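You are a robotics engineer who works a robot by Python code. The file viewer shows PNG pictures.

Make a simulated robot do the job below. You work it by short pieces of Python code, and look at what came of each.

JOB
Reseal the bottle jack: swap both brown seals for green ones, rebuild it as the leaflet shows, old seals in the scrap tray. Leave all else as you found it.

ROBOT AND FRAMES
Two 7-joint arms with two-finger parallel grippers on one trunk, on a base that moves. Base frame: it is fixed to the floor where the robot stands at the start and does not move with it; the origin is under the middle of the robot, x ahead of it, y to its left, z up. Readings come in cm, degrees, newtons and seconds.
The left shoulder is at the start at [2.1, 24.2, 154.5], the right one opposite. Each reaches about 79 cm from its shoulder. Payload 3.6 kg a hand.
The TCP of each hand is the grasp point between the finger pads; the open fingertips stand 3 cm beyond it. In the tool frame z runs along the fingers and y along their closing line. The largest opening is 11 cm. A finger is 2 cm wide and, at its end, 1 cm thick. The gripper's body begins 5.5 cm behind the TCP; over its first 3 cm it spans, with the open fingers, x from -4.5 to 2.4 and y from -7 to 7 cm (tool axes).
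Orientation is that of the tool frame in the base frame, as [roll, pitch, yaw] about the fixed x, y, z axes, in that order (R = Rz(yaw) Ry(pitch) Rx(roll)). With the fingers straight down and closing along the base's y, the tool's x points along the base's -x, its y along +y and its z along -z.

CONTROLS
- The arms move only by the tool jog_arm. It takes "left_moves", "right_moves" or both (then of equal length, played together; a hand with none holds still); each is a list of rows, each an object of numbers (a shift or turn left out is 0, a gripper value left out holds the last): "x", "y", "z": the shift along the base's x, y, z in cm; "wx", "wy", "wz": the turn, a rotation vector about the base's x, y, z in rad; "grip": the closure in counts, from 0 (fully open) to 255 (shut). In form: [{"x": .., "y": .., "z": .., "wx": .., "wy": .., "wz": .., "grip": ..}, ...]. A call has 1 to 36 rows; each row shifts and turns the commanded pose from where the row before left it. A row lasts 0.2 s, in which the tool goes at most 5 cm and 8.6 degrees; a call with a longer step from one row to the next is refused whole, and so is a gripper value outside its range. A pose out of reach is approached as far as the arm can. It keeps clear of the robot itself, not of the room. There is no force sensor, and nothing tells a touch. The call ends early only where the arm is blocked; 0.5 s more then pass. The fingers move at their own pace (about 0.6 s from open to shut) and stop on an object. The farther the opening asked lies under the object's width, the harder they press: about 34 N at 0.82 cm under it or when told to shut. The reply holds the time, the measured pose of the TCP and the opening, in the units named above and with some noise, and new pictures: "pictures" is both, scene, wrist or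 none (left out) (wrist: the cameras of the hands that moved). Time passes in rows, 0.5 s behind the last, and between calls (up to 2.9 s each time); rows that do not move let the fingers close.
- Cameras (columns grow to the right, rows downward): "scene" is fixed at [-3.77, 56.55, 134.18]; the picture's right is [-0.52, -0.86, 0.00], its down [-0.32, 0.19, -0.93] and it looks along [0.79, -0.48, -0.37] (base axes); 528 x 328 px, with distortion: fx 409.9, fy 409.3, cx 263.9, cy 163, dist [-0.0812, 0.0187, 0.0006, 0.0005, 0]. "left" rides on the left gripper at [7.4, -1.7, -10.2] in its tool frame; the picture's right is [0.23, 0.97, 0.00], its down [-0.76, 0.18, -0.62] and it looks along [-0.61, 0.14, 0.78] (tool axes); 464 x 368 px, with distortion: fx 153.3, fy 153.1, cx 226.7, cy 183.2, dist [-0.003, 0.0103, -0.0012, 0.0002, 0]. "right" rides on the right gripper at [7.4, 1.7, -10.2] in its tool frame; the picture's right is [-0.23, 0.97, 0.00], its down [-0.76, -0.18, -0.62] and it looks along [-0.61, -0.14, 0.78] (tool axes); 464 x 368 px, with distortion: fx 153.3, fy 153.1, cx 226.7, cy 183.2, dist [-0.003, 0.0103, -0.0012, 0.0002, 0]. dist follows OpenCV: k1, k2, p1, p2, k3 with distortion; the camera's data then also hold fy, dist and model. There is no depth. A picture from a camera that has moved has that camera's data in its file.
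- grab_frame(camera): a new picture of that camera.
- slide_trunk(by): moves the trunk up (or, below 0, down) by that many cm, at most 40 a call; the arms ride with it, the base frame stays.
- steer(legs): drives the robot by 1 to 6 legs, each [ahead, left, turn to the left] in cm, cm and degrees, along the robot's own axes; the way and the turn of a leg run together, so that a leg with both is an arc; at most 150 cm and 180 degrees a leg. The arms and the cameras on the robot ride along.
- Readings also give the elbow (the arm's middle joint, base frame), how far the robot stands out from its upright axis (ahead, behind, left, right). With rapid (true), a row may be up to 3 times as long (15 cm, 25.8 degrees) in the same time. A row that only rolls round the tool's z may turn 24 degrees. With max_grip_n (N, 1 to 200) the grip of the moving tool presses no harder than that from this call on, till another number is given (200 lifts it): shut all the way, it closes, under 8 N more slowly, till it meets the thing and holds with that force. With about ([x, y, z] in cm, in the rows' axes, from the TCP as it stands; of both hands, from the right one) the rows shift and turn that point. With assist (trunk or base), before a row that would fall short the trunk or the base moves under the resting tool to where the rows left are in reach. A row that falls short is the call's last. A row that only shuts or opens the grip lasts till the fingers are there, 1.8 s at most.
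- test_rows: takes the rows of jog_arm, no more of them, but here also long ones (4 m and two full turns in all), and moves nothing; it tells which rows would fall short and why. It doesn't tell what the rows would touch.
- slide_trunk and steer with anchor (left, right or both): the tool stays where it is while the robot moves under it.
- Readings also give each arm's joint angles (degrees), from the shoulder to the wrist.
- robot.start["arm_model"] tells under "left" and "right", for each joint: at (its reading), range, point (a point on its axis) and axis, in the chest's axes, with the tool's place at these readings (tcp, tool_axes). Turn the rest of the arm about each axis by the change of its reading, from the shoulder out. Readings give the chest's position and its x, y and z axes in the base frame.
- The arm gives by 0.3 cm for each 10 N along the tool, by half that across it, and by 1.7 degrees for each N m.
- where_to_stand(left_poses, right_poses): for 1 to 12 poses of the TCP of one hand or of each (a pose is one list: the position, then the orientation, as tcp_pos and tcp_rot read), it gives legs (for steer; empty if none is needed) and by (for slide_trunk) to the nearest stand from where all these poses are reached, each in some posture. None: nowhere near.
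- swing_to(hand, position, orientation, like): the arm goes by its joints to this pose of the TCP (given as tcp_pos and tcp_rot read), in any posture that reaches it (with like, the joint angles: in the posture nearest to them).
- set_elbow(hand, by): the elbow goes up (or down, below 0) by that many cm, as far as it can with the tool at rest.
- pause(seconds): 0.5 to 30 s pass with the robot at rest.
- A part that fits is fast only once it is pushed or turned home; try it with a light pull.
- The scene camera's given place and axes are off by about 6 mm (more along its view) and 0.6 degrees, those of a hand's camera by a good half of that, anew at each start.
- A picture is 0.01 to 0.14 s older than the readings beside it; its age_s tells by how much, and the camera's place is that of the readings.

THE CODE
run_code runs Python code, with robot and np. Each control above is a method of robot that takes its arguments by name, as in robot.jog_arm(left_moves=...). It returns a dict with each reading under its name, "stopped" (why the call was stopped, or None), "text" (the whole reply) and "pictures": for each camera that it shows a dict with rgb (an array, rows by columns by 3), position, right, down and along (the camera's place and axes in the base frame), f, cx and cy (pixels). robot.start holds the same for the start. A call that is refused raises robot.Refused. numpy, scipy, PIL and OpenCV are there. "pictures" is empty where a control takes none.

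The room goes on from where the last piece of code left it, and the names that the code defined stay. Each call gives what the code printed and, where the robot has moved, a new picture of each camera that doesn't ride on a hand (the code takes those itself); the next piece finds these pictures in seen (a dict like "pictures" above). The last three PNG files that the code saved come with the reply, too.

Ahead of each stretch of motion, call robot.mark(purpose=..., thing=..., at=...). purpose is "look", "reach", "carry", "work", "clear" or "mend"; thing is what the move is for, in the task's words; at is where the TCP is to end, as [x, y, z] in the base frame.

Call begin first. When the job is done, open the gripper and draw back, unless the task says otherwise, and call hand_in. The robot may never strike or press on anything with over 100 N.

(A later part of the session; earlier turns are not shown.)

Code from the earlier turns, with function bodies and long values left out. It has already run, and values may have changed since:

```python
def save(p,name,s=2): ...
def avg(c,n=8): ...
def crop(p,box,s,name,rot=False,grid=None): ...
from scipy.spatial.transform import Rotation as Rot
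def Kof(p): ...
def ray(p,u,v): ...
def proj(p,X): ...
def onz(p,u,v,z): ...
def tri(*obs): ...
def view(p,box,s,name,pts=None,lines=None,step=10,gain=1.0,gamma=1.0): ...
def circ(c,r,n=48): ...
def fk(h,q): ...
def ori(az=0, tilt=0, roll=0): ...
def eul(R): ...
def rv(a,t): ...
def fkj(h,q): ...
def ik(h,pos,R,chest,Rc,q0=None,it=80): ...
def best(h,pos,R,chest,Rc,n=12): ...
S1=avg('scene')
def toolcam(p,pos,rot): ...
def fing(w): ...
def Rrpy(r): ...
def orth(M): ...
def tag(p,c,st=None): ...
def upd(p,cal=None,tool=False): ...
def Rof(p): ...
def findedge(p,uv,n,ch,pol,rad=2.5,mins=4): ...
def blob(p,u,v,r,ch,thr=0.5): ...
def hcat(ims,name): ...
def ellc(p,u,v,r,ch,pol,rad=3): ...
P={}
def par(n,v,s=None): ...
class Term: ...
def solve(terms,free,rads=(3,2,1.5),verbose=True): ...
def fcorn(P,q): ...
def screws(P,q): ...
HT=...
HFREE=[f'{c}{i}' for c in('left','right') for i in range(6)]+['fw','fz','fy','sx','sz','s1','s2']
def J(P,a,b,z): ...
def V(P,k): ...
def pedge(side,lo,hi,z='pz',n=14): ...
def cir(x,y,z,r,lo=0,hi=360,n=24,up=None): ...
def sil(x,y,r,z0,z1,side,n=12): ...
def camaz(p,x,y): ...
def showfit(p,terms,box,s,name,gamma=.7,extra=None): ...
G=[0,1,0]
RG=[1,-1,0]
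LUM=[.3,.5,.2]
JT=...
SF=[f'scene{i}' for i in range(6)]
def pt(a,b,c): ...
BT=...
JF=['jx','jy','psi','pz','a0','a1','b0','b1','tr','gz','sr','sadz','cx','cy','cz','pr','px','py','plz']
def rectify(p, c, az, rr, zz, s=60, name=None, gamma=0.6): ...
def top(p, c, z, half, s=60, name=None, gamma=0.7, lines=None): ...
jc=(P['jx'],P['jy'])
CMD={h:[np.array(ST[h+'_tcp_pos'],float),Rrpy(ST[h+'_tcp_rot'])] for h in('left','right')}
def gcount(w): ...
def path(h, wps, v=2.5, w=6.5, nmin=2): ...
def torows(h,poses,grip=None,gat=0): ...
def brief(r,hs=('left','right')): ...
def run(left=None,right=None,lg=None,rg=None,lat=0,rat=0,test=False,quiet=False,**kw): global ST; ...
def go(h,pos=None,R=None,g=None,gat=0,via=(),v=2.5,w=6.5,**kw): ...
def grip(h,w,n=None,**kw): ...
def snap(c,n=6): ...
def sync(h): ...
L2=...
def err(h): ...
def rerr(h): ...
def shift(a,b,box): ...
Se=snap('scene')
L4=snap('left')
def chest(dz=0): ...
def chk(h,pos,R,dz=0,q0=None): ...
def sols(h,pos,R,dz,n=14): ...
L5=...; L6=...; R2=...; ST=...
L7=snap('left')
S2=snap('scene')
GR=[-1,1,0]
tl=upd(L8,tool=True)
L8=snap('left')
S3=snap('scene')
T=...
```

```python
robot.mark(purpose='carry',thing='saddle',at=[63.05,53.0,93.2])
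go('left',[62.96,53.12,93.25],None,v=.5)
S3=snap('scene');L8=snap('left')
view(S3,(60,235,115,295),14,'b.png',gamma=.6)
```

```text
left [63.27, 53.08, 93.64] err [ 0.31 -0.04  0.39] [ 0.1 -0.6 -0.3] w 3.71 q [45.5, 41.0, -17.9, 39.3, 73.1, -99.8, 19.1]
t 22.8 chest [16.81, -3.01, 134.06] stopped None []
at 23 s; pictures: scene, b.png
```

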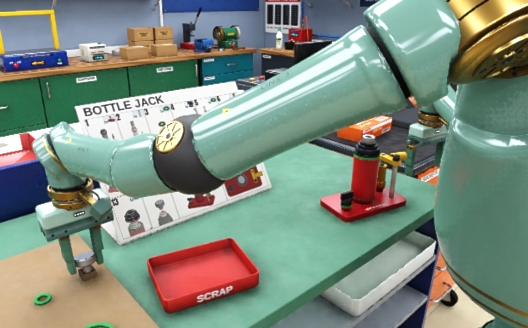

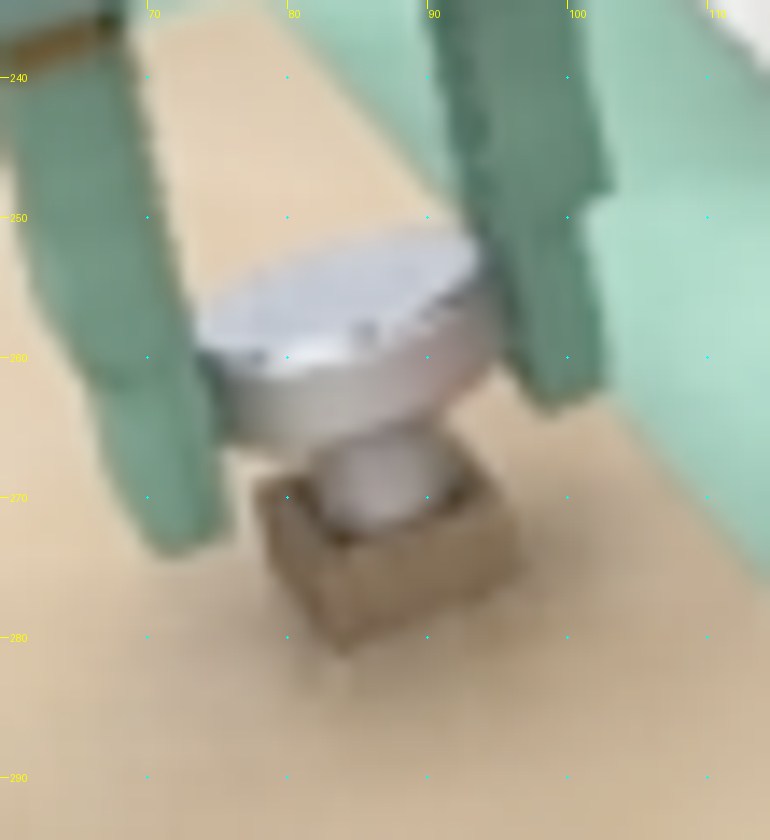

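```python
def cirt(c,r,dz=0,lo=0,hi=360,n=24):
    # tilted circle: centre c+x/y/z, axis leaning by c+a (toward +x) and c+b (toward +y), shifted dz along the axis
    def fn(P,q):
        R=Rot.from_rotvec(np.radians([-P[c+'b'],P[c+'a'],0])).as_matrix()
        t=np.radians(np.linspace(lo,hi,n,endpoint=(hi-lo<360)));N=np.c_[np.cos(t),np.sin(t),0*t]@R.T
        return np.array([P[c+'x'],P[c+'y'],P[c+'z']])+V(P,r)*N+V(P,dz)*R[:,2],np.c_[-np.sin(t),np.cos(t),0*t]@R.T,N
    return fn
for k,v in dict(qx=63.5,qy=53.1,qz=92.7,qa=8,qb=0).items():par(k,v)
T=[Term(S3,cirt('q',1.8),ch=[0,0,1],pol=-1,name='s'),Term(L8,cirt('q',1.85,0,-50,70),ch=LUM,pol=0,name='l')]
solve(T,['qx','qy','qz','qa','qb'],(3,2,1.5),2)
ex=[cirt('q',1.87,0)(P,None)[0],cirt('q',1.87,-1.2)(P,None)[0],cirt('q',.73,-2.95)(P,None)[0]]
showfit(L8,T,(190,125,270,205),10,'a.png',extra=ex,gamma=.6);showfit(S3,T,(60,235,115,295),14,'b.png',extra=ex)
print([e.mean(0).round(2) for e in ex])
```

```text
qx=63.23(0.07), qy=53.19(0.04), qz=92.70(0.07), qa=10.22(1.02), qb=6.06(1.32)
s:23/0.21/0.69; l:24/0.04/0.16
[array([63.23, 53.19, 92.7 ]), array([63.01, 53.07, 91.53]), array([62.7 , 52.88, 89.82])]
at 23 s; pictures: a.png, b.png
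```

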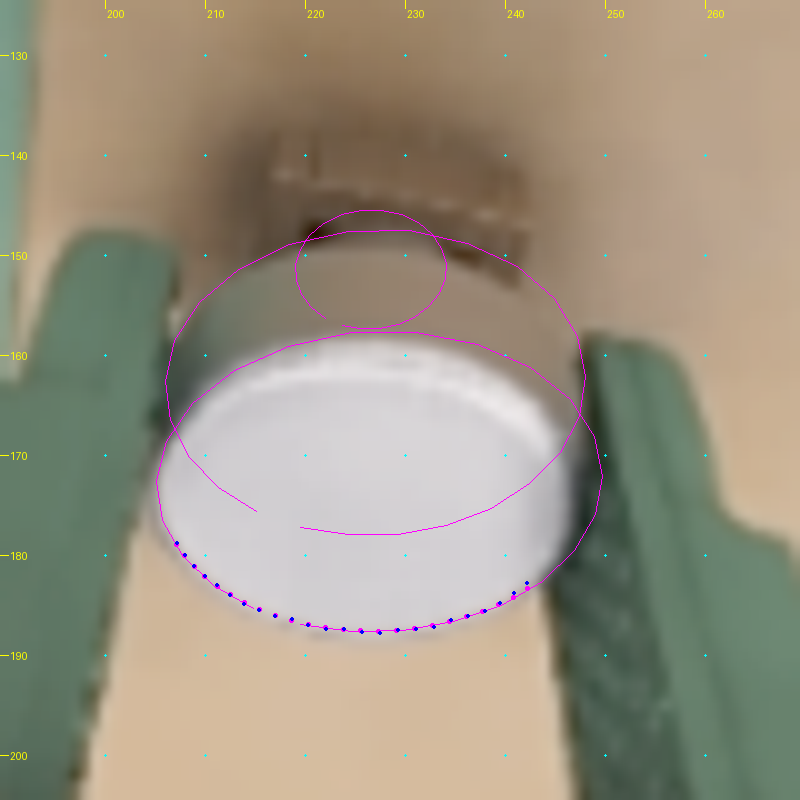

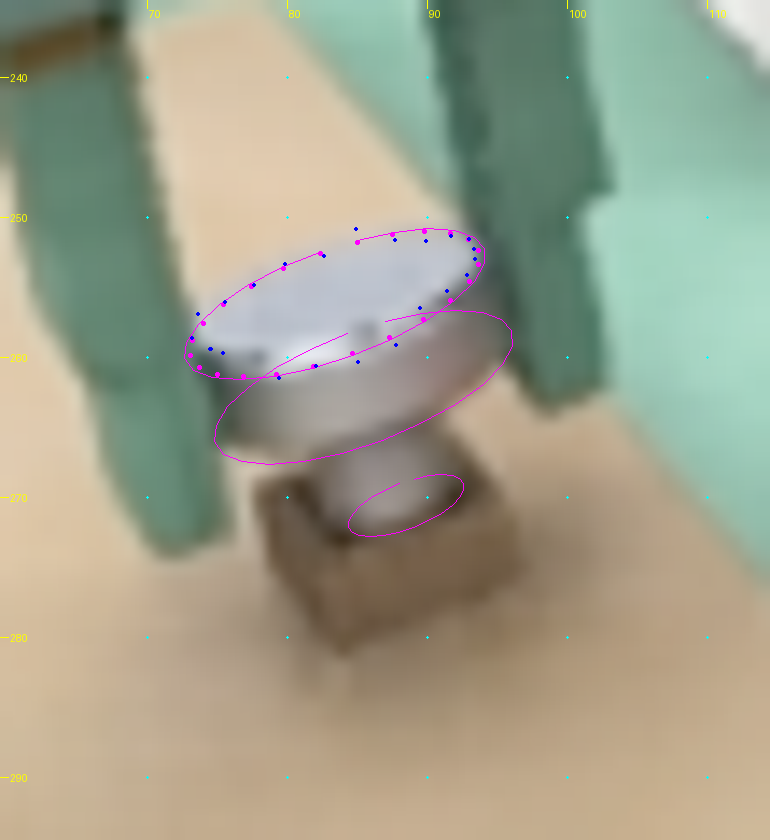

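```python
robot.mark(purpose='mend',thing='saddle',at=[63.5,53.1,93.0])
go('left',[63.5,53.17,93.05],None,via=[([63.1,53.14,93.7],None),([63.55,53.18,93.65],None)],v=.5)
S3=snap('scene');L8=snap('left')
hcat([view(S3,(60,235,115,295),12,None,gamma=.6),view(L8,(190,125,270,205),9,None,gamma=.6)],'a.png')
```

```text
left [63.6, 53.04, 93.4] err [ 0.1  -0.13  0.35] [-0.3 -0.1 -0.4] w 3.69 q [48.7, 39.5, -19.0, 33.3, 71.2, -97.5, 16.0]
t 24.1 chest [16.76, -3.02, 134.06] stopped None []
at 24 s; pictures: scene, a.png
```

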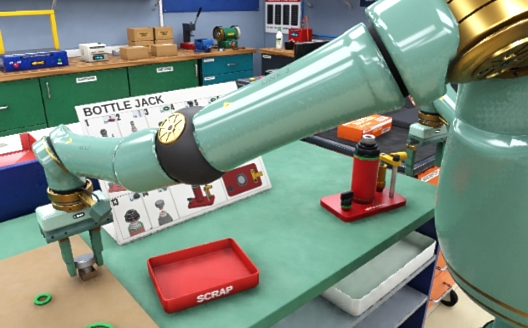

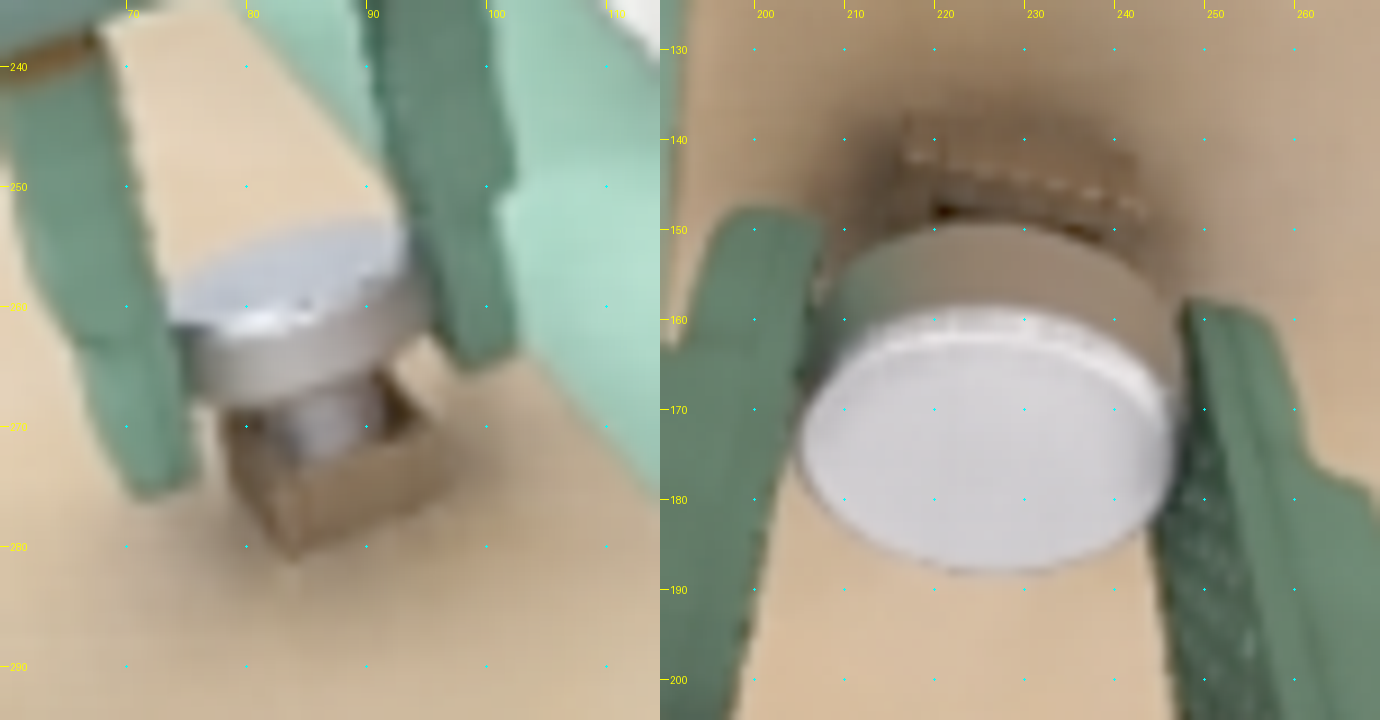

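```python
go('left',[62.98,53.12,92.85],None,via=[([63.2,53.15,93.25],None),([62.95,53.12,93.2],None)],v=.5)
S3=snap('scene');L8=snap('left')
hcat([view(S3,(60,235,115,295),12,None,gamma=.6),view(L8,(190,125,270,205),9,None,gamma=.6)],'a.png')
```

```text
left [63.32, 53.0, 93.1] err [ 0.34 -0.12  0.25] [-0.2 -0.4 -0.4] w 3.69 q [46.4, 40.3, -18.2, 36.5, 72.1, -98.1, 17.3]
t 25.4 chest [16.72, -2.99, 134.05] stopped None []
at 25 s; pictures: scene, a.png
```

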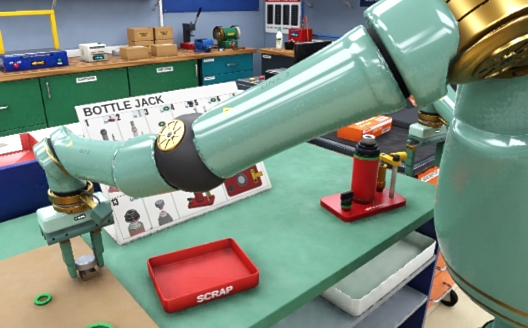

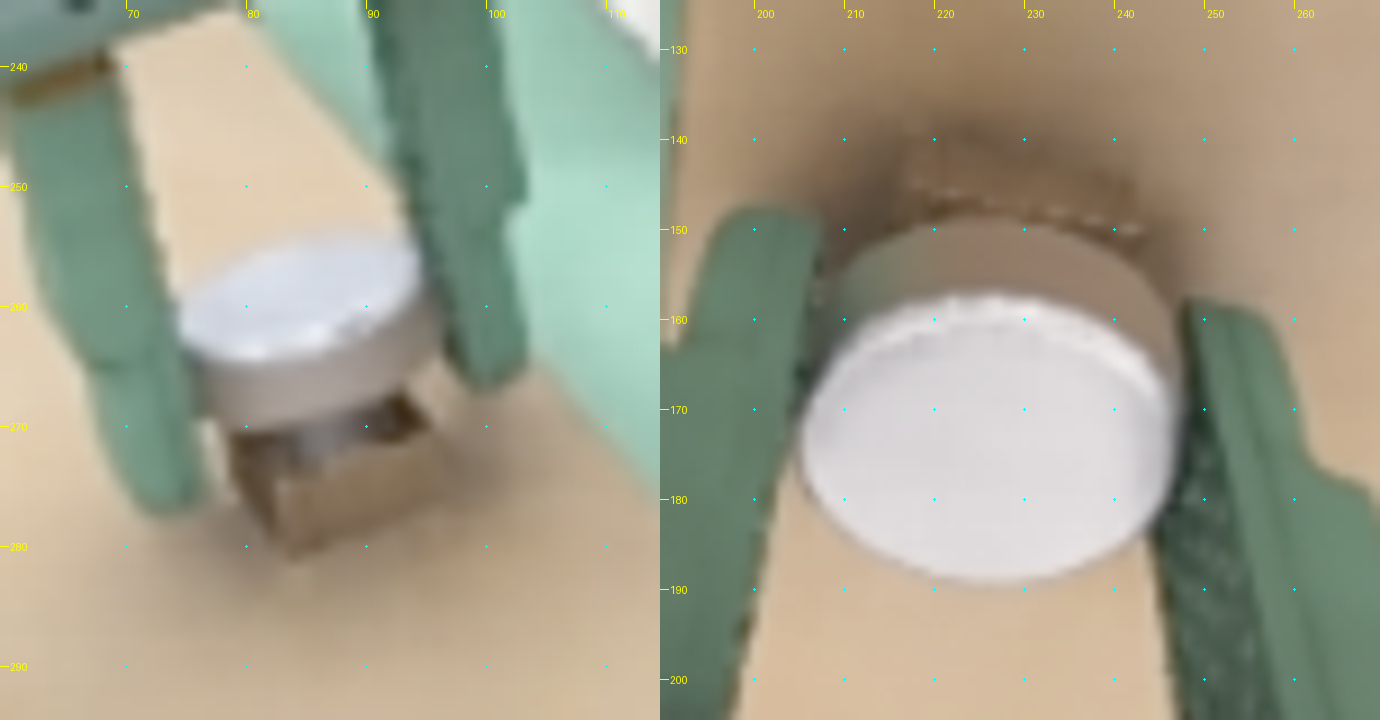

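```python
robot.mark(purpose='clear',thing='saddle',at=[63,53.1,98])
grip('left',5.2)
go('left',[63.0,53.1,98],None,v=2)
S3=snap('scene');L9=snap('left')
for k,v in dict(qx=63.2,qy=53.05,qz=91.7,qa=0,qb=0).items():par(k,v)
T=[Term(S3,cirt('q',1.78),ch=[0,0,1],pol=-1,name='s'),Term(L9,cirt('q',1.83,0),ch=[0,0,1],pol=-1,name='l')]
solve(T,['qx','qy','qz','qa','qb'],(3,2,1.5),2)
ex=[cirt('q',1.87,0)(P,None)[0],cirt('q',1.87,-1.2)(P,None)[0]]
hcat([showfit(S3,T,(60,235,115,295),12,None,extra=ex),showfit(L9,T,(190,115,270,195),9,None,extra=ex)],'a.png')
```

```text
left [63.04, 53.02, 92.76] err [ 0.06 -0.1  -0.09] [ 0.  -0.1 -0.3] w 5.18 q [46.1, 40.1, -18.4, 36.7, 71.9, -98.0, 17.6]
t 26.0 chest [16.73, -2.94, 134.04] stopped None []
left [63.02, 52.98, 97.88] err [ 0.02 -0.12 -0.12] [ 0.1 -0.1 -0.3] w 5.18 q [43.9, 43.8, -15.4, 49.2, 78.7, -111.1, 28.0]
t 27.2 chest [16.82, -2.99, 133.91] stopped None []
qx=63.04(0.02), qy=53.07(0.01), qz=91.44(0.03), qa=-2.64(0.77), qb=1.24(1.10)
s:24/0.02/0.21; l:24/0.13/0.15
at 27 s; pictures: scene, a.png
```

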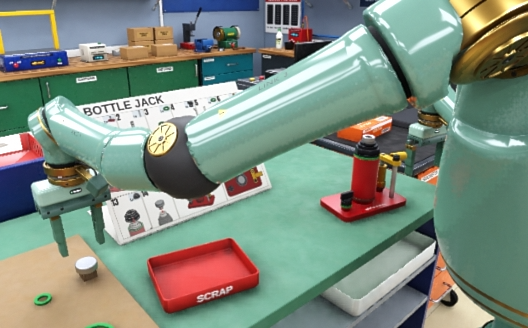

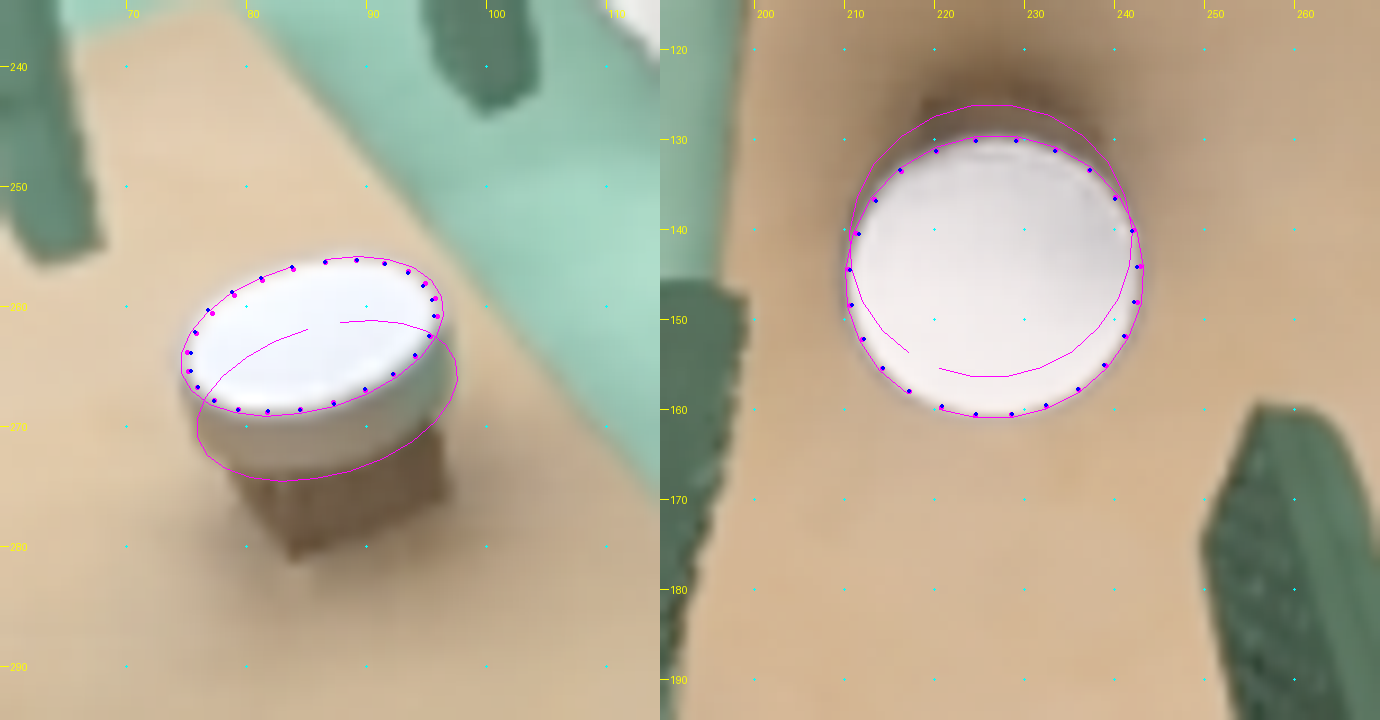

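```python
SADDLE=np.array([63.05,53.07,91.45])
ps=path('left',[([58,30,106],ori(0,0,-50)),([58,5,110.5],ori(0,0,-115)),([60,-9.87,110.3],ori(0,0,-153.3)),([60,-9.87,109],None)],v=4,w=8)
t=run(left=ps,test=True)
if 'every row' in t:
    robot.mark(purpose='reach',thing='top nut',at=[60,-9.87,105.3])
    run(left=ps,lg=7,lat=5)
    L10=snap('left');S4=snap('scene')
    def hexa(c,z,af,a0): 
        t=np.radians(a0+30+60*np.arange(7));return np.c_[c[0]+af/2/np.cos(np.pi/6)*np.cos(t),c[1]+af/2/np.cos(np.pi/6)*np.sin(t),0*t+z]
    view(L10,(150,70,310,220),7,'a.png',gamma=.55,lines=[hexa(jc,102.9,5,-3.3),circ([*jc,100.8],2.96),circ([*jc,105.6],1.45)])
```

```text
24 rows: every row is in reach
left [60.18, -10.03, 108.89] err [ 0.18 -0.16 -0.11] [ 0.2 -0.  -0.3] w 6.99 q [65.5, -7.2, -62.6, 71.5, 104.7, -136.8, -35.5]
t 32.5 chest [16.83, -2.99, 133.92] stopped None []
at 32 s; pictures: scene, a.png
```

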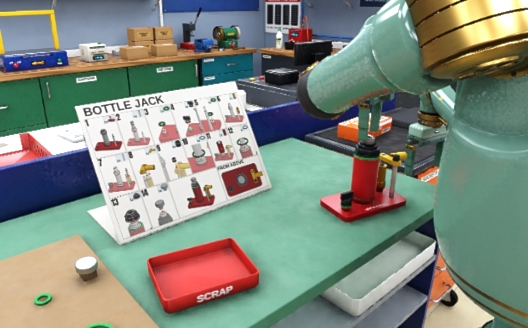

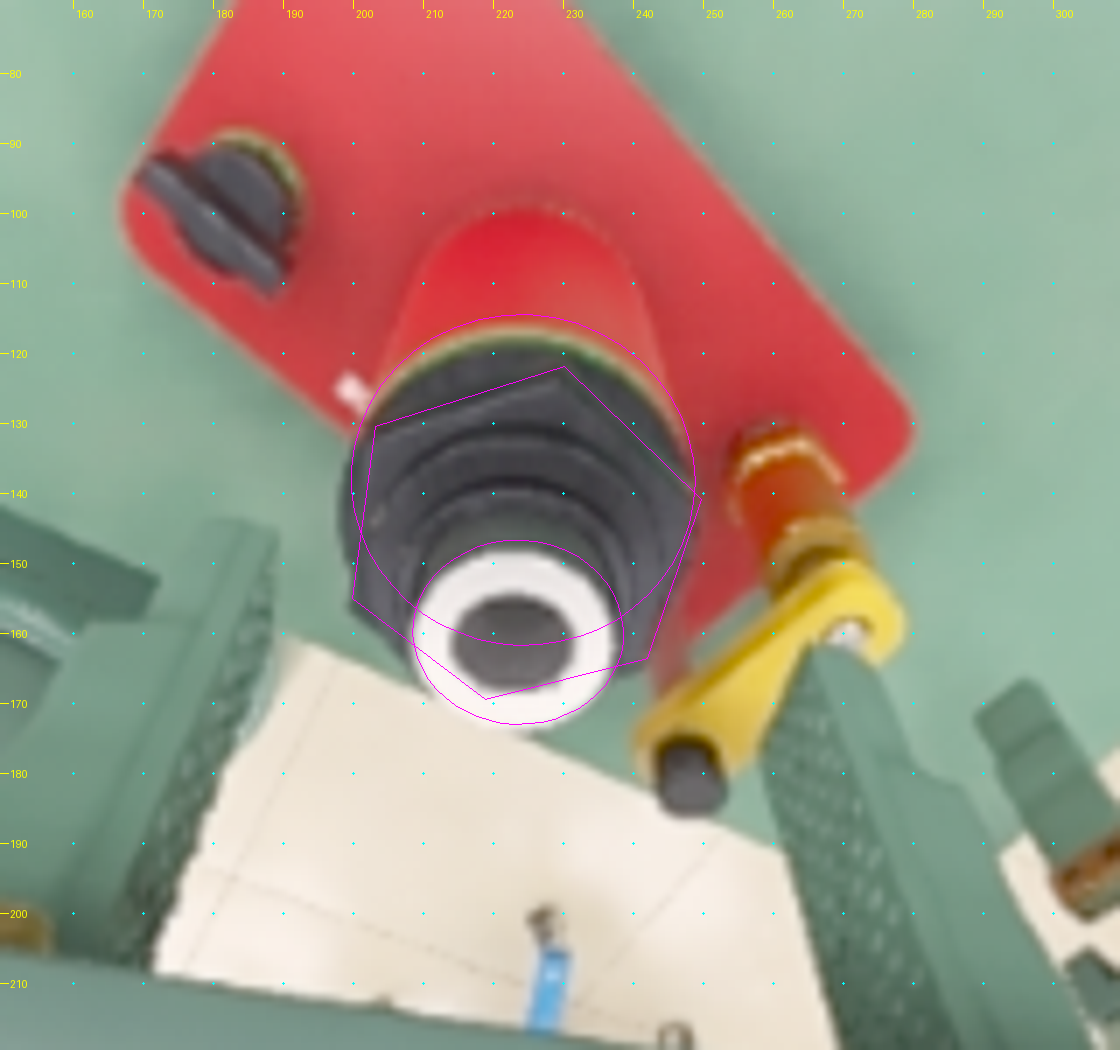

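```python
JT2=[t for t in JT if not t.name in('R1b0','L1a0','St','R1t','R0t','R0s','L1s','R1s') and not(t.name=='R1a1' and t is JT[7])]
JT2+=[Term(L10,pedge('a1',-8,2),ch=RG,pol=-1,name='10a1',sig=1.5),Term(L10,pedge('b1',-4,1),ch=RG,pol=-1,name='10b1'),Term(L10,pedge('a0',3.5,7.5),ch=RG,pol=-1,name='10a0'),Term(L10,pedge('b0',3.3,4.2),ch=RG,pol=-1,name='10b0'),
 Term(L10,cir('jx','jy','gz','tr',-10,90,up=1),ch=RG,pol=-1,name='10g'),Term(L10,pt('cx','cy','cz'),[(248,181.7)],sig=.5),
 Term(L2,pedge('a1',2,7),ch=RG,pol=-1,name='2a1'),Term(L2,pedge('b1',-4,4),ch=RG,pol=-1,name='2b1'),Term(L2,pedge('a0',-8,7),ch=RG,pol=-1,name='2a0'),Term(L2,pedge('b0',-4,-2.3),ch=RG,pol=-1,name='2b0'),
 Term(L2,cir('jx','jy','gz','tr',120,200,up=1),ch=RG,pol=-1,name='2g'),Term(L2,pt('cx','cy','cz'),[(169.3,124.6)],sig=.5),
 Term(L4,pt('cx','cy','cz'),[(171.5,123.8)],sig=.5),Term(L4,pt('px','py','plz'),[(185,149.3)],sig=.5),
 Term(R2,pedge('a1',-8.5,-5),ch=RG,pol=-1,name='R2a1'),Term(R2,pedge('b0',-4,4,z='benz'),ch=RG,pol=-1,name='R2b0'),Term(R2,sil('cx','cy','pr',90,91.2,1),ch=G,pol=-1,name='R2p'),Term(R2,sil('cx','cy','pr',90,91.2,-1),ch=G,pol=-1,name='R2p')]
par('benz',88.05);par('rz',105.6);par('rr',1.45);par('rh',.82)
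JT2+=[Term(L10,cir('jx','jy','rz','rr',-80,110),ch=LUM,pol=-1,name='10r'),Term(L10,cir('jx','jy','rz','rh'),ch=LUM,pol=1,name='10h'),Term(L4,cir('jx','jy','rz','rr',90,140),ch=LUM,pol=-1,name='4r'),Term(L4,cir('jx','jy','rz','rr',190,240),ch=LUM,pol=-1,name='4r'),Term(Se,cir('jx','jy','rz','rr'),ch=[0,0,1],pol=-1,name='Sr',sig=1)]
JF2=[k for k in JF if k!='sr']+['benz','rz','rr','rh']
for k in('fw','fz','fy'): pass
solve(HT+JT2+BT,HFREE+SF+JF2+['ssx','ssy','ssz','h1x','h1y','h1z'],(2.5,1.5),2)
jc=(P['jx'],P['jy'])
showfit(L10,JT2,(150,60,310,210),7,'a.png',gamma=.55,extra=[hexa(jc,102.9,5,P['psi'])]);showfit(R2,JT2,(330,0,464,170),7,'b.png')
```

```text
left0=-0.00(0.02), left1=0.00(0.02), left2=0.50(0.06), left3=-0.12(0.03), left4=0.04(0.05), left5=-0.13(0.04), right0=0.07(0.02), right1=0.15(0.02), right2=-0.14(0.06), right3=0.37(0.04), right4=0.34(0.04), right5=-0.37(0.05), fw=0.93(0.01), fz=3.00(0.05), fy=5.55(0.02), sx=2.24(0.03), sz=-6.31(0.06), s1=2.52(0.02), s2=4.58(0.03), scene0=-0.47(0.43), scene1=-0.16(0.34), scene2=0.24(0.27), scene3=-0.30(0.12), scene4=0.02(0.17), scene5=0.31(0.20), jx=59.87(0.01), jy=-9.83(0.01), psi=-3.10(0.08), pz=89.40(0.07), a0=-5.48(0.01), a1=5.52(0.02), b0=-10.21(0.02), b1=9.18(0.02), tr=2.93(0.01), gz=100.88(0.07), sadz=106.80(0.18), cx=57.11(0.01), cy=-16.88(0.03), cz=100.46(0.09), pr=0.59(0.01), px=61.47(0.05), py=-17.13(0.05), plz=99.52(0.10), benz=88.18(0.07), rz=105.62(0.06), rr=1.39(0.01), rh=0.84(0.01), ssx=59.59(0.13), ssy=60.71(0.29), ssz=89.08(0.20), h1x=62.84(0.16), h1y=52.92(0.25), h1z=90.06(0.20)
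fcleft:8/0.16/0.16; fcright:8/-0.07/0.10; scleft:8/0.03/0.18; scright:8/0.02/0.11; L1a1:14/-0.20/0.10; L1b1:14/0.02/0.09; L1b0:14/-0.11/0.04; R1a0:14/-0.03/0.17; R1a1:14/-0.17/0.03; R0b1:14/-0.03/0.03; R0b1:12/-0.05/0.12; L0a1:14/0.19/0.05; L0b1:14/-0.08/0.13; L0b0:14/0.08/0.05; Sa1:14/0.01/0.07; Sb0:14/-0.12/0.06; L0t:12/0.12/0.17; L1g:24/-0.12/0.15; R1g:24/-0.06/0.13; R0g:23/0.08/0.13; Sg:24/0.03/0.11; :2/0.23/0.34; :2/-0.06/0.47; :2/-0.06/0.02; :2/0.24/0.38; :2/0.04/0.03; :2/0.18/0.30; Sp:11/0.03/0.13; Sp:12/0.08/0.17; L1p:12/-0.43/0.06; L1p:12/-0.21/0.07; R1p:11/-0.34/0.56; R1p:12/-0.29/0.07; :2/0.00/0.00; 10a1:14/0.23/0.04; 10b1:14/0.14/0.23; 10a0:14/-0.11/0.03; 10b0:14/0.11/0.07; 10g:24/0.09/0.11; :2/0.56/0.07; 2a1:10/-0.30/0.12; 2b1:13/-0.11/0.15; 2a0:14/0.13/0.14; 2b0:14/0.01/0.03; 2g:24/0.01/0.12; :2/0.22/0.07; :2/-0.14/0.84; :2/0.05/0.38; R2a1:14/0.26/0.07; R2b0:14/-0.01/0.09; R2p:12/0.20/0.20; R2p:7/0.89/0.14; 10r:24/0.07/0.14; 10h:24/0.01/0.27; 4r:24/-0.18/0.22; 4r:24/0.06/0.20; Sr:24/-0.30/0.32; :2/0.08/0.01; :2/0.19/0.02; :2/-0.09/0.15; :2/0.14/0.03; :2/0.43/0.07; :2/-0.27/0.29
at 32 s; pictures: a.png, b.png
```

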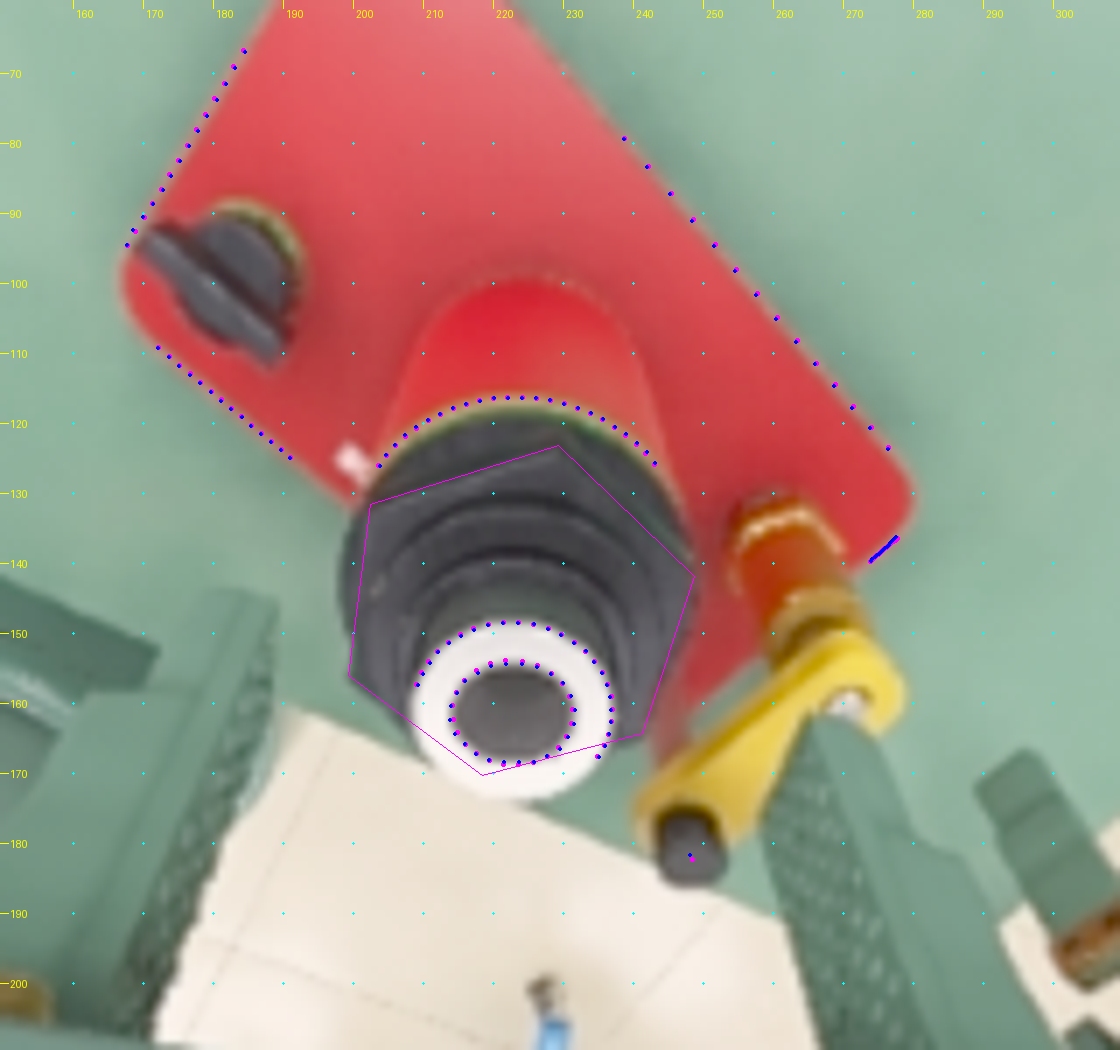

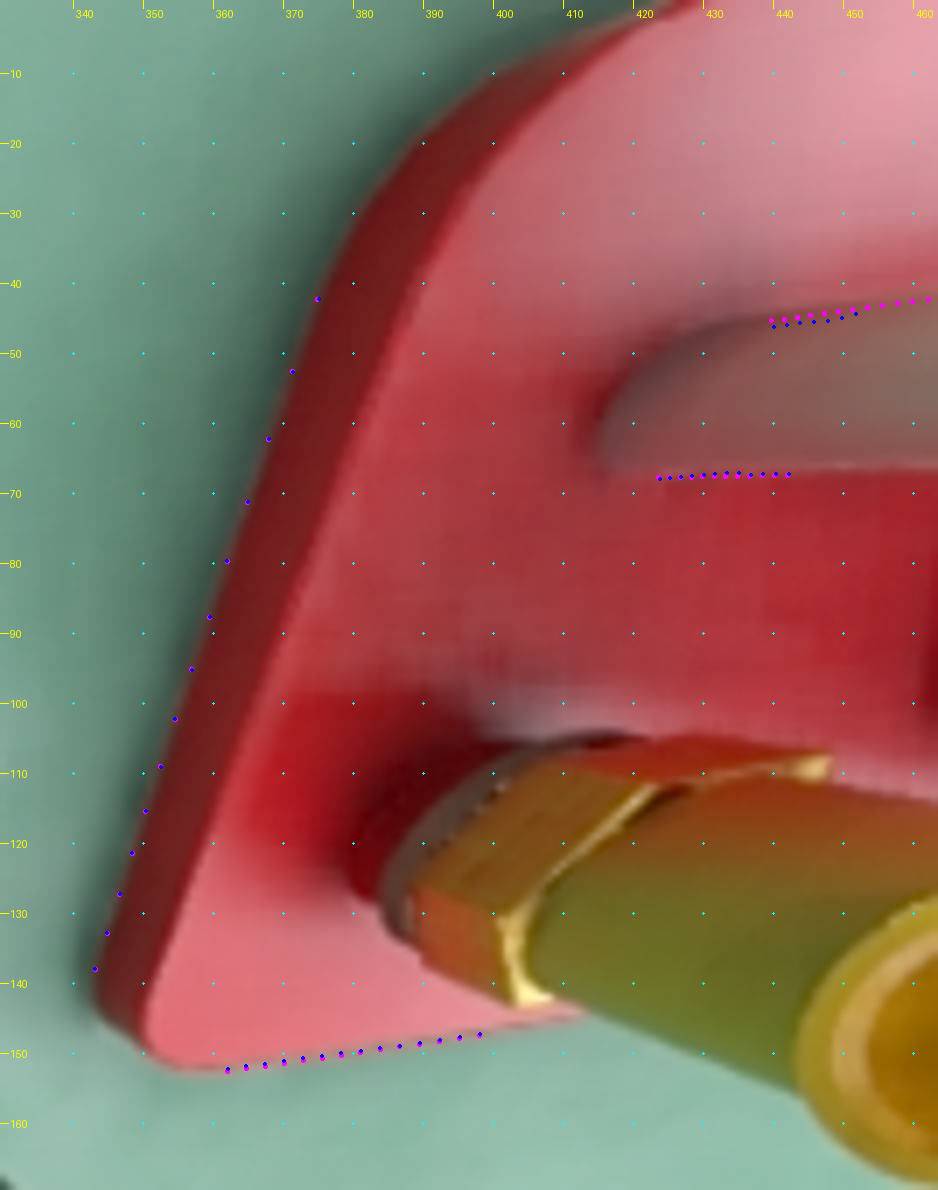

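```python
def syncp(h): CMD[h][0]=np.array(ST[h+'_tcp_pos'],float)
def tcp(h): return np.array(ST[h+'_tcp_pos'],float)
def exact(h,pos,R=None,tol=.09,**kw):
    # go so that the measured TCP ends at pos; one small trim only if needed
    syncp(h);go(h,pos,R,**kw)
    e=tcp(h)-np.array(pos)
    if np.abs(e).max()>tol:
        go(h,CMD[h][0]-np.where(np.abs(e)>.04,e,0),None)
    return tcp(h)-np.array(pos)
print(exact('left',[*jc,105.4],ori(0,0,-153.0),v=1.5,g=6.2))
Sb=snap('scene');Rb=snap('right')
grip('left',0,30)
L11=snap('left');Sc=snap('scene');Rc_=snap('right')
print(shift(Sb,Sc,(315,165,412,226)),shift(Rb,Rc_,(335,0,464,170)))
hcat([view(L11,(170,100,290,220),7,None,gamma=.55),rectify(Sc,jc,camaz(S1,*jc),(-5,5),(97,111),60)],'a.png')
```

```text
left [59.83, -9.86, 105.44] err [-0.04 -0.03  0.04] [0.3 0.1 0. ] w 6.19 q [61.3, -7.1, -62.9, 70.5, 97.6, -132.2, -40.0]
t 33.7 chest [16.83, -3.04, 133.92] stopped None []
[-0.03716516 -0.02721546  0.04      ]
left [59.79, -9.81, 105.39] err [-0.08  0.02 -0.01] [ 0.3  0.1 -0.1] w 5.11 q [61.3, -7.1, -62.9, 70.4, 97.5, -132.1, -40.1]
t 34.2 chest [16.77, -3.0, 133.92] stopped None []
(array([-0.03, -0.01], dtype=float32), 1.0) (array([-0.85,  0.46], dtype=float32), 0.991)
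at 34 s; pictures: scene, a.png
```

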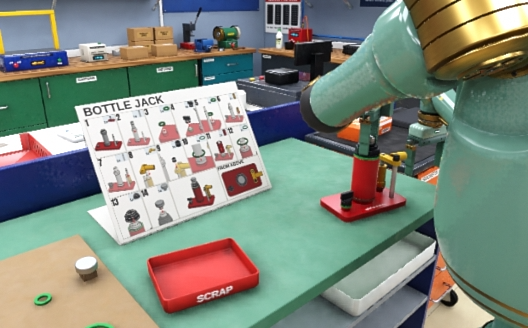

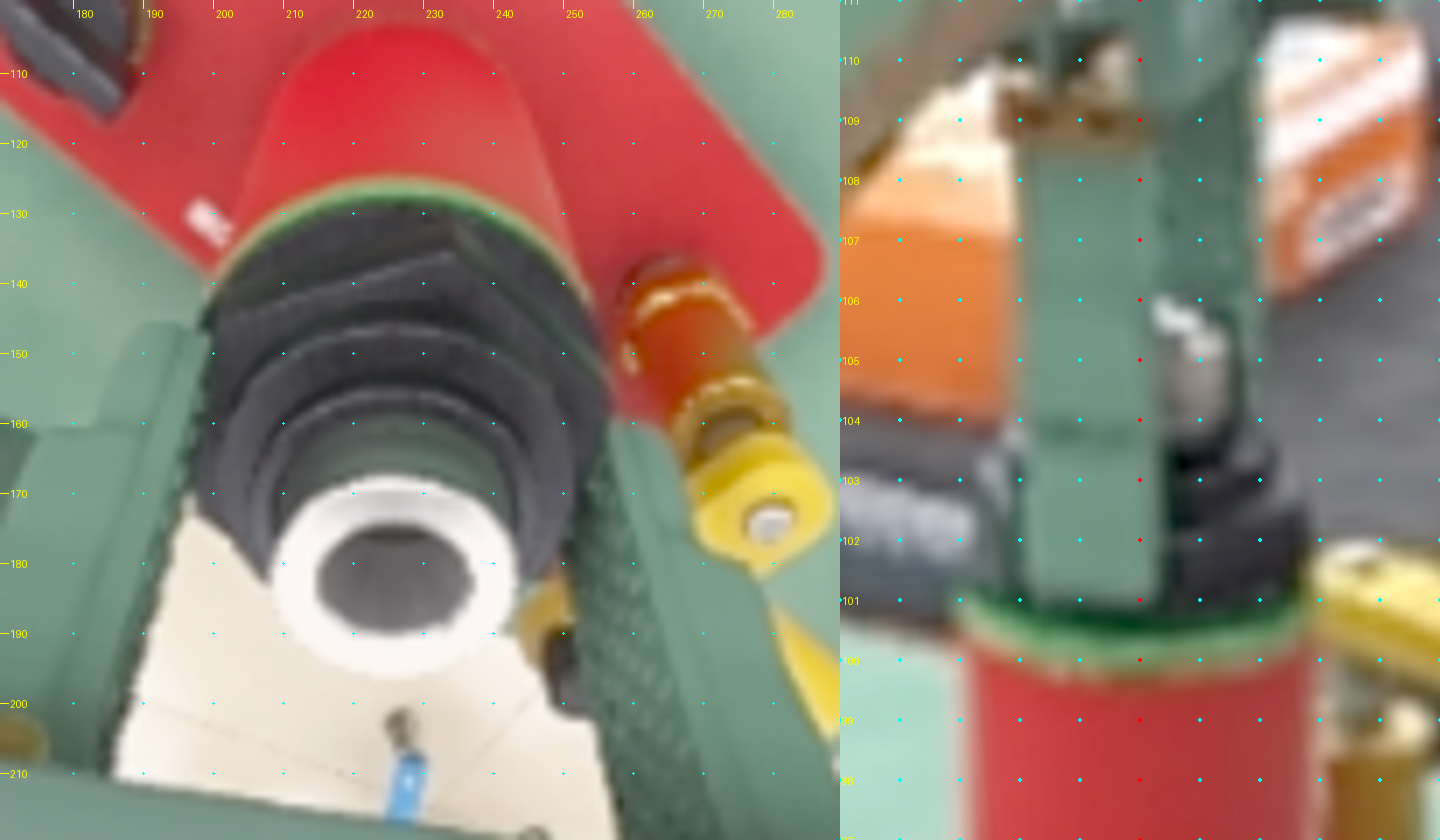

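```python
robot.mark(purpose='work',thing='top nut',at=[*jc,105.85])
go('left',CMD['left'][0]+[0,0,0.45],None,v=.4)
L12=snap('left');Sd=snap('scene');Rd=snap('right')
print(shift(Sc,Sd,(315,165,412,226)),shift(Rc_,Rd,(335,0,464,170)),shift(L11,L12,(170,60,300,125)))
hcat([view(L12,(170,100,290,220),7,None,gamma=.55),rectify(Sd,jc,camaz(S1,*jc),(-5,5),(97,111),60)],'a.png')
```

```text
left [59.79, -9.81, 105.4] err [-0.08  0.02 -0.45] [ 0.3  0.1 -0.1] w 5.09 q [61.3, -6.9, -63.0, 70.9, 97.8, -132.3, -39.7]
t 34.9 chest [16.96, -2.98, 134.05] stopped None []
(array([0.  , 0.02], dtype=float32), 1.0) (array([ 0.86, -0.62], dtype=float32), 0.998) (array([0.01, 0.01], dtype=float32), 1.0)
at 35 s; pictures: scene, a.png
```

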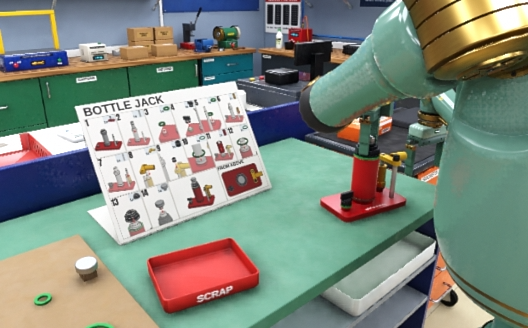

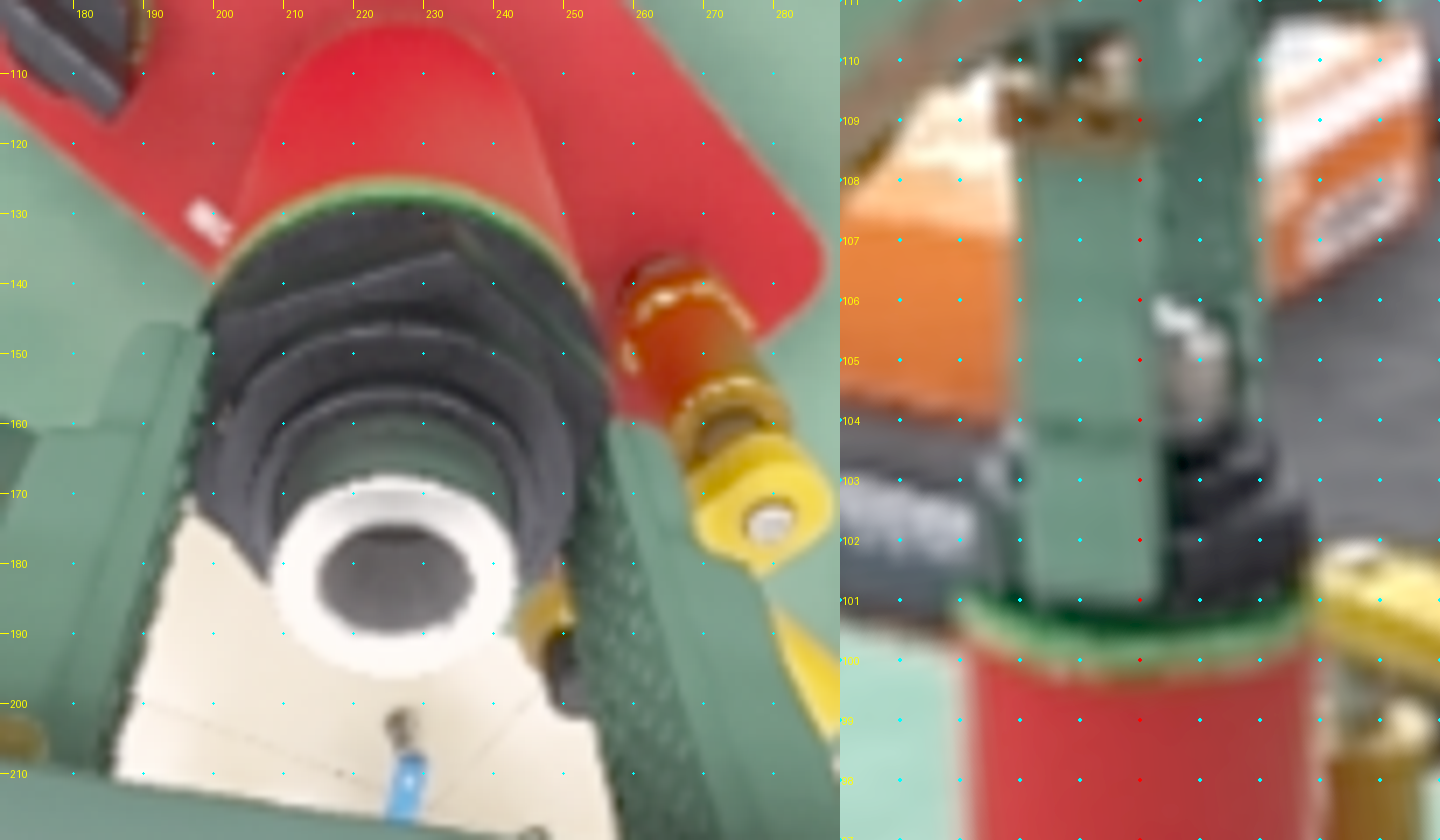

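```python
def Rz(a): return Rot.from_euler('z',a,degrees=True).as_matrix()
def rollof(h):
    R=Rrpy(ST[h+'_tcp_rot']);return np.degrees(np.arctan2(-R[1,0],-R[0,0]))
go('left',CMD['left'][0]+[0,0,-0.3],Rz(12)@CMD['left'][1],v=.4,w=4)
L13=snap('left');Sd=snap('scene');Rd=snap('right')
print(rollof('left'),shift(Sc,Sd,(315,185,412,226)),shift(Rc_,Rd,(335,0,464,170)))
hcat([view(L13,(150,80,310,220),6,None,gamma=.55),view(Sd,(315,115,415,228),7,None)],'a.png')
```

```text
left [59.8, -9.82, 105.4] err [-0.07  0.01 -0.15] [ 0.2  0.4 -1. ] w 5.09 q [61.9, -6.6, -63.9, 70.8, 98.2, -131.2, -29.0]
t 36.0 chest [16.94, -2.99, 134.07] stopped None []
-142.00000000000003 (array([-0.01,  0.01], dtype=float32), 0.999) (array([ 1.07, -0.74], dtype=float32), 0.998)
at 36 s; pictures: scene, a.png
```

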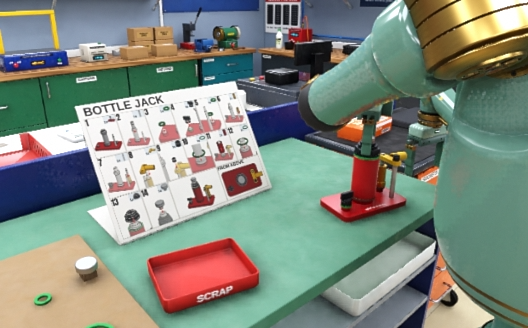

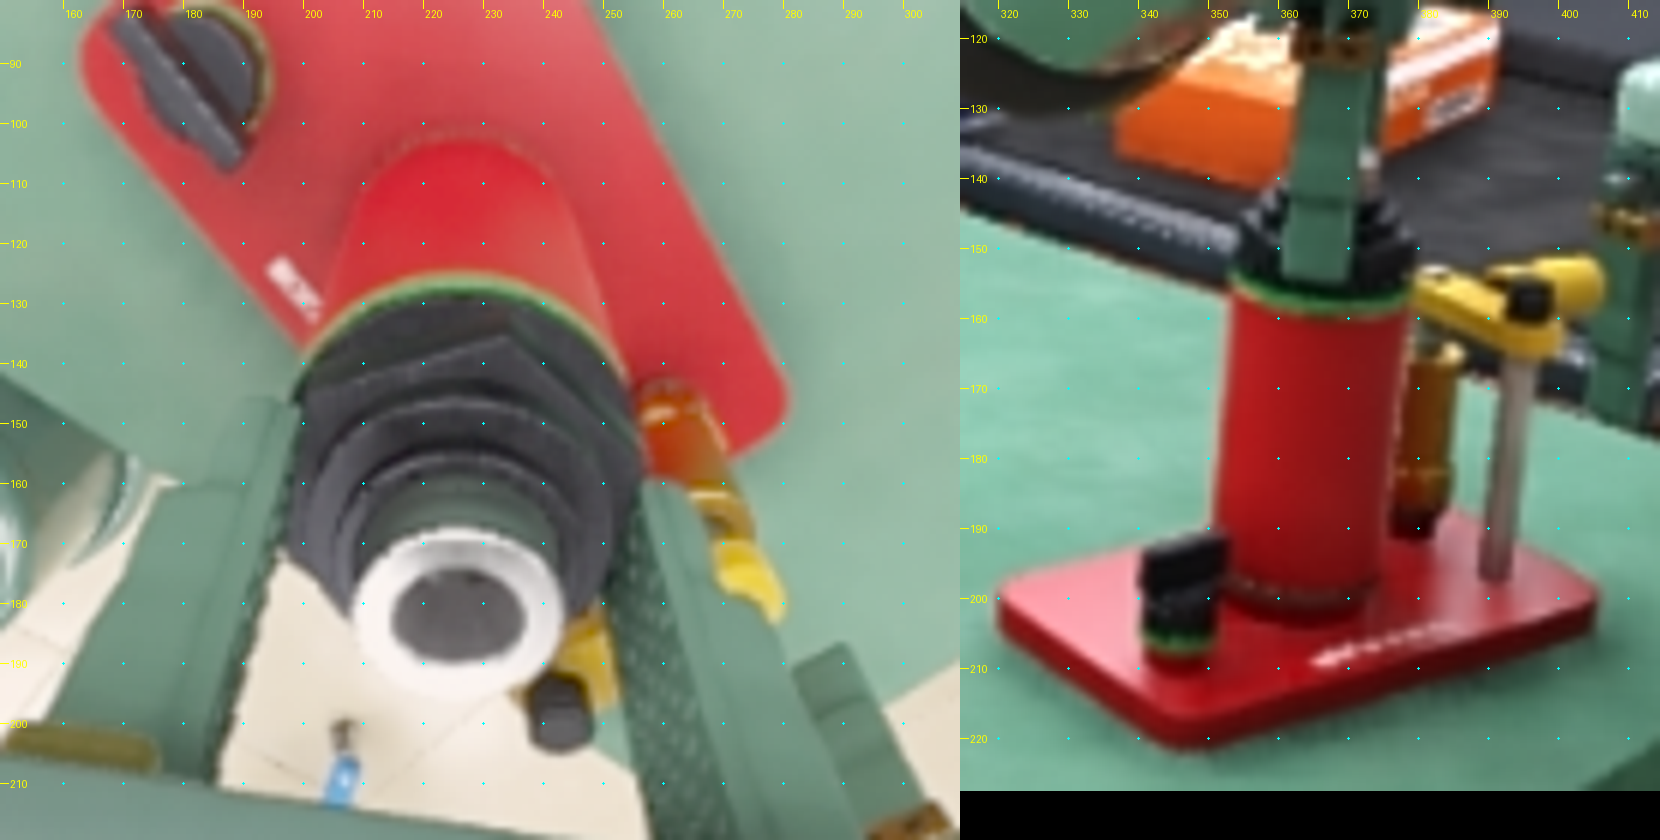

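```python
def turn(h,deg,dz=0,step=12,**kw):
    n=int(np.ceil(abs(deg)/step))+1;wt=np.ones(n);wt[0]=wt[-1]=.5;t=np.cumsum(wt)/wt.sum();p,R=CMD[h]
    return run(**{h:[(p+[0,0,dz*k],Rz(deg*k)@R) for k in t]},**kw)
turn('left',90,0.2,step=8)
Sd=snap('scene');L13=snap('left')
print(rollof('left'),shift(Sc,Sd,(315,185,412,226)))
hcat([view(L13,(150,80,310,220),6,None,gamma=.55),view(Sd,(315,115,415,228),7,None)],'a.png')
```

```text
left [59.87, -9.96, 105.33] err [ 0.   -0.13 -0.42] [-0.3  0.1 -0.2] w 5.09 q [66.5, -4.4, -70.7, 71.2, 101.2, -123.7, 60.3]
t 38.8 chest [16.87, -2.91, 133.94] stopped None []
-51.2 (array([ 0.03, -0.03], dtype=float32), 1.0)
at 39 s; pictures: scene, a.png
```

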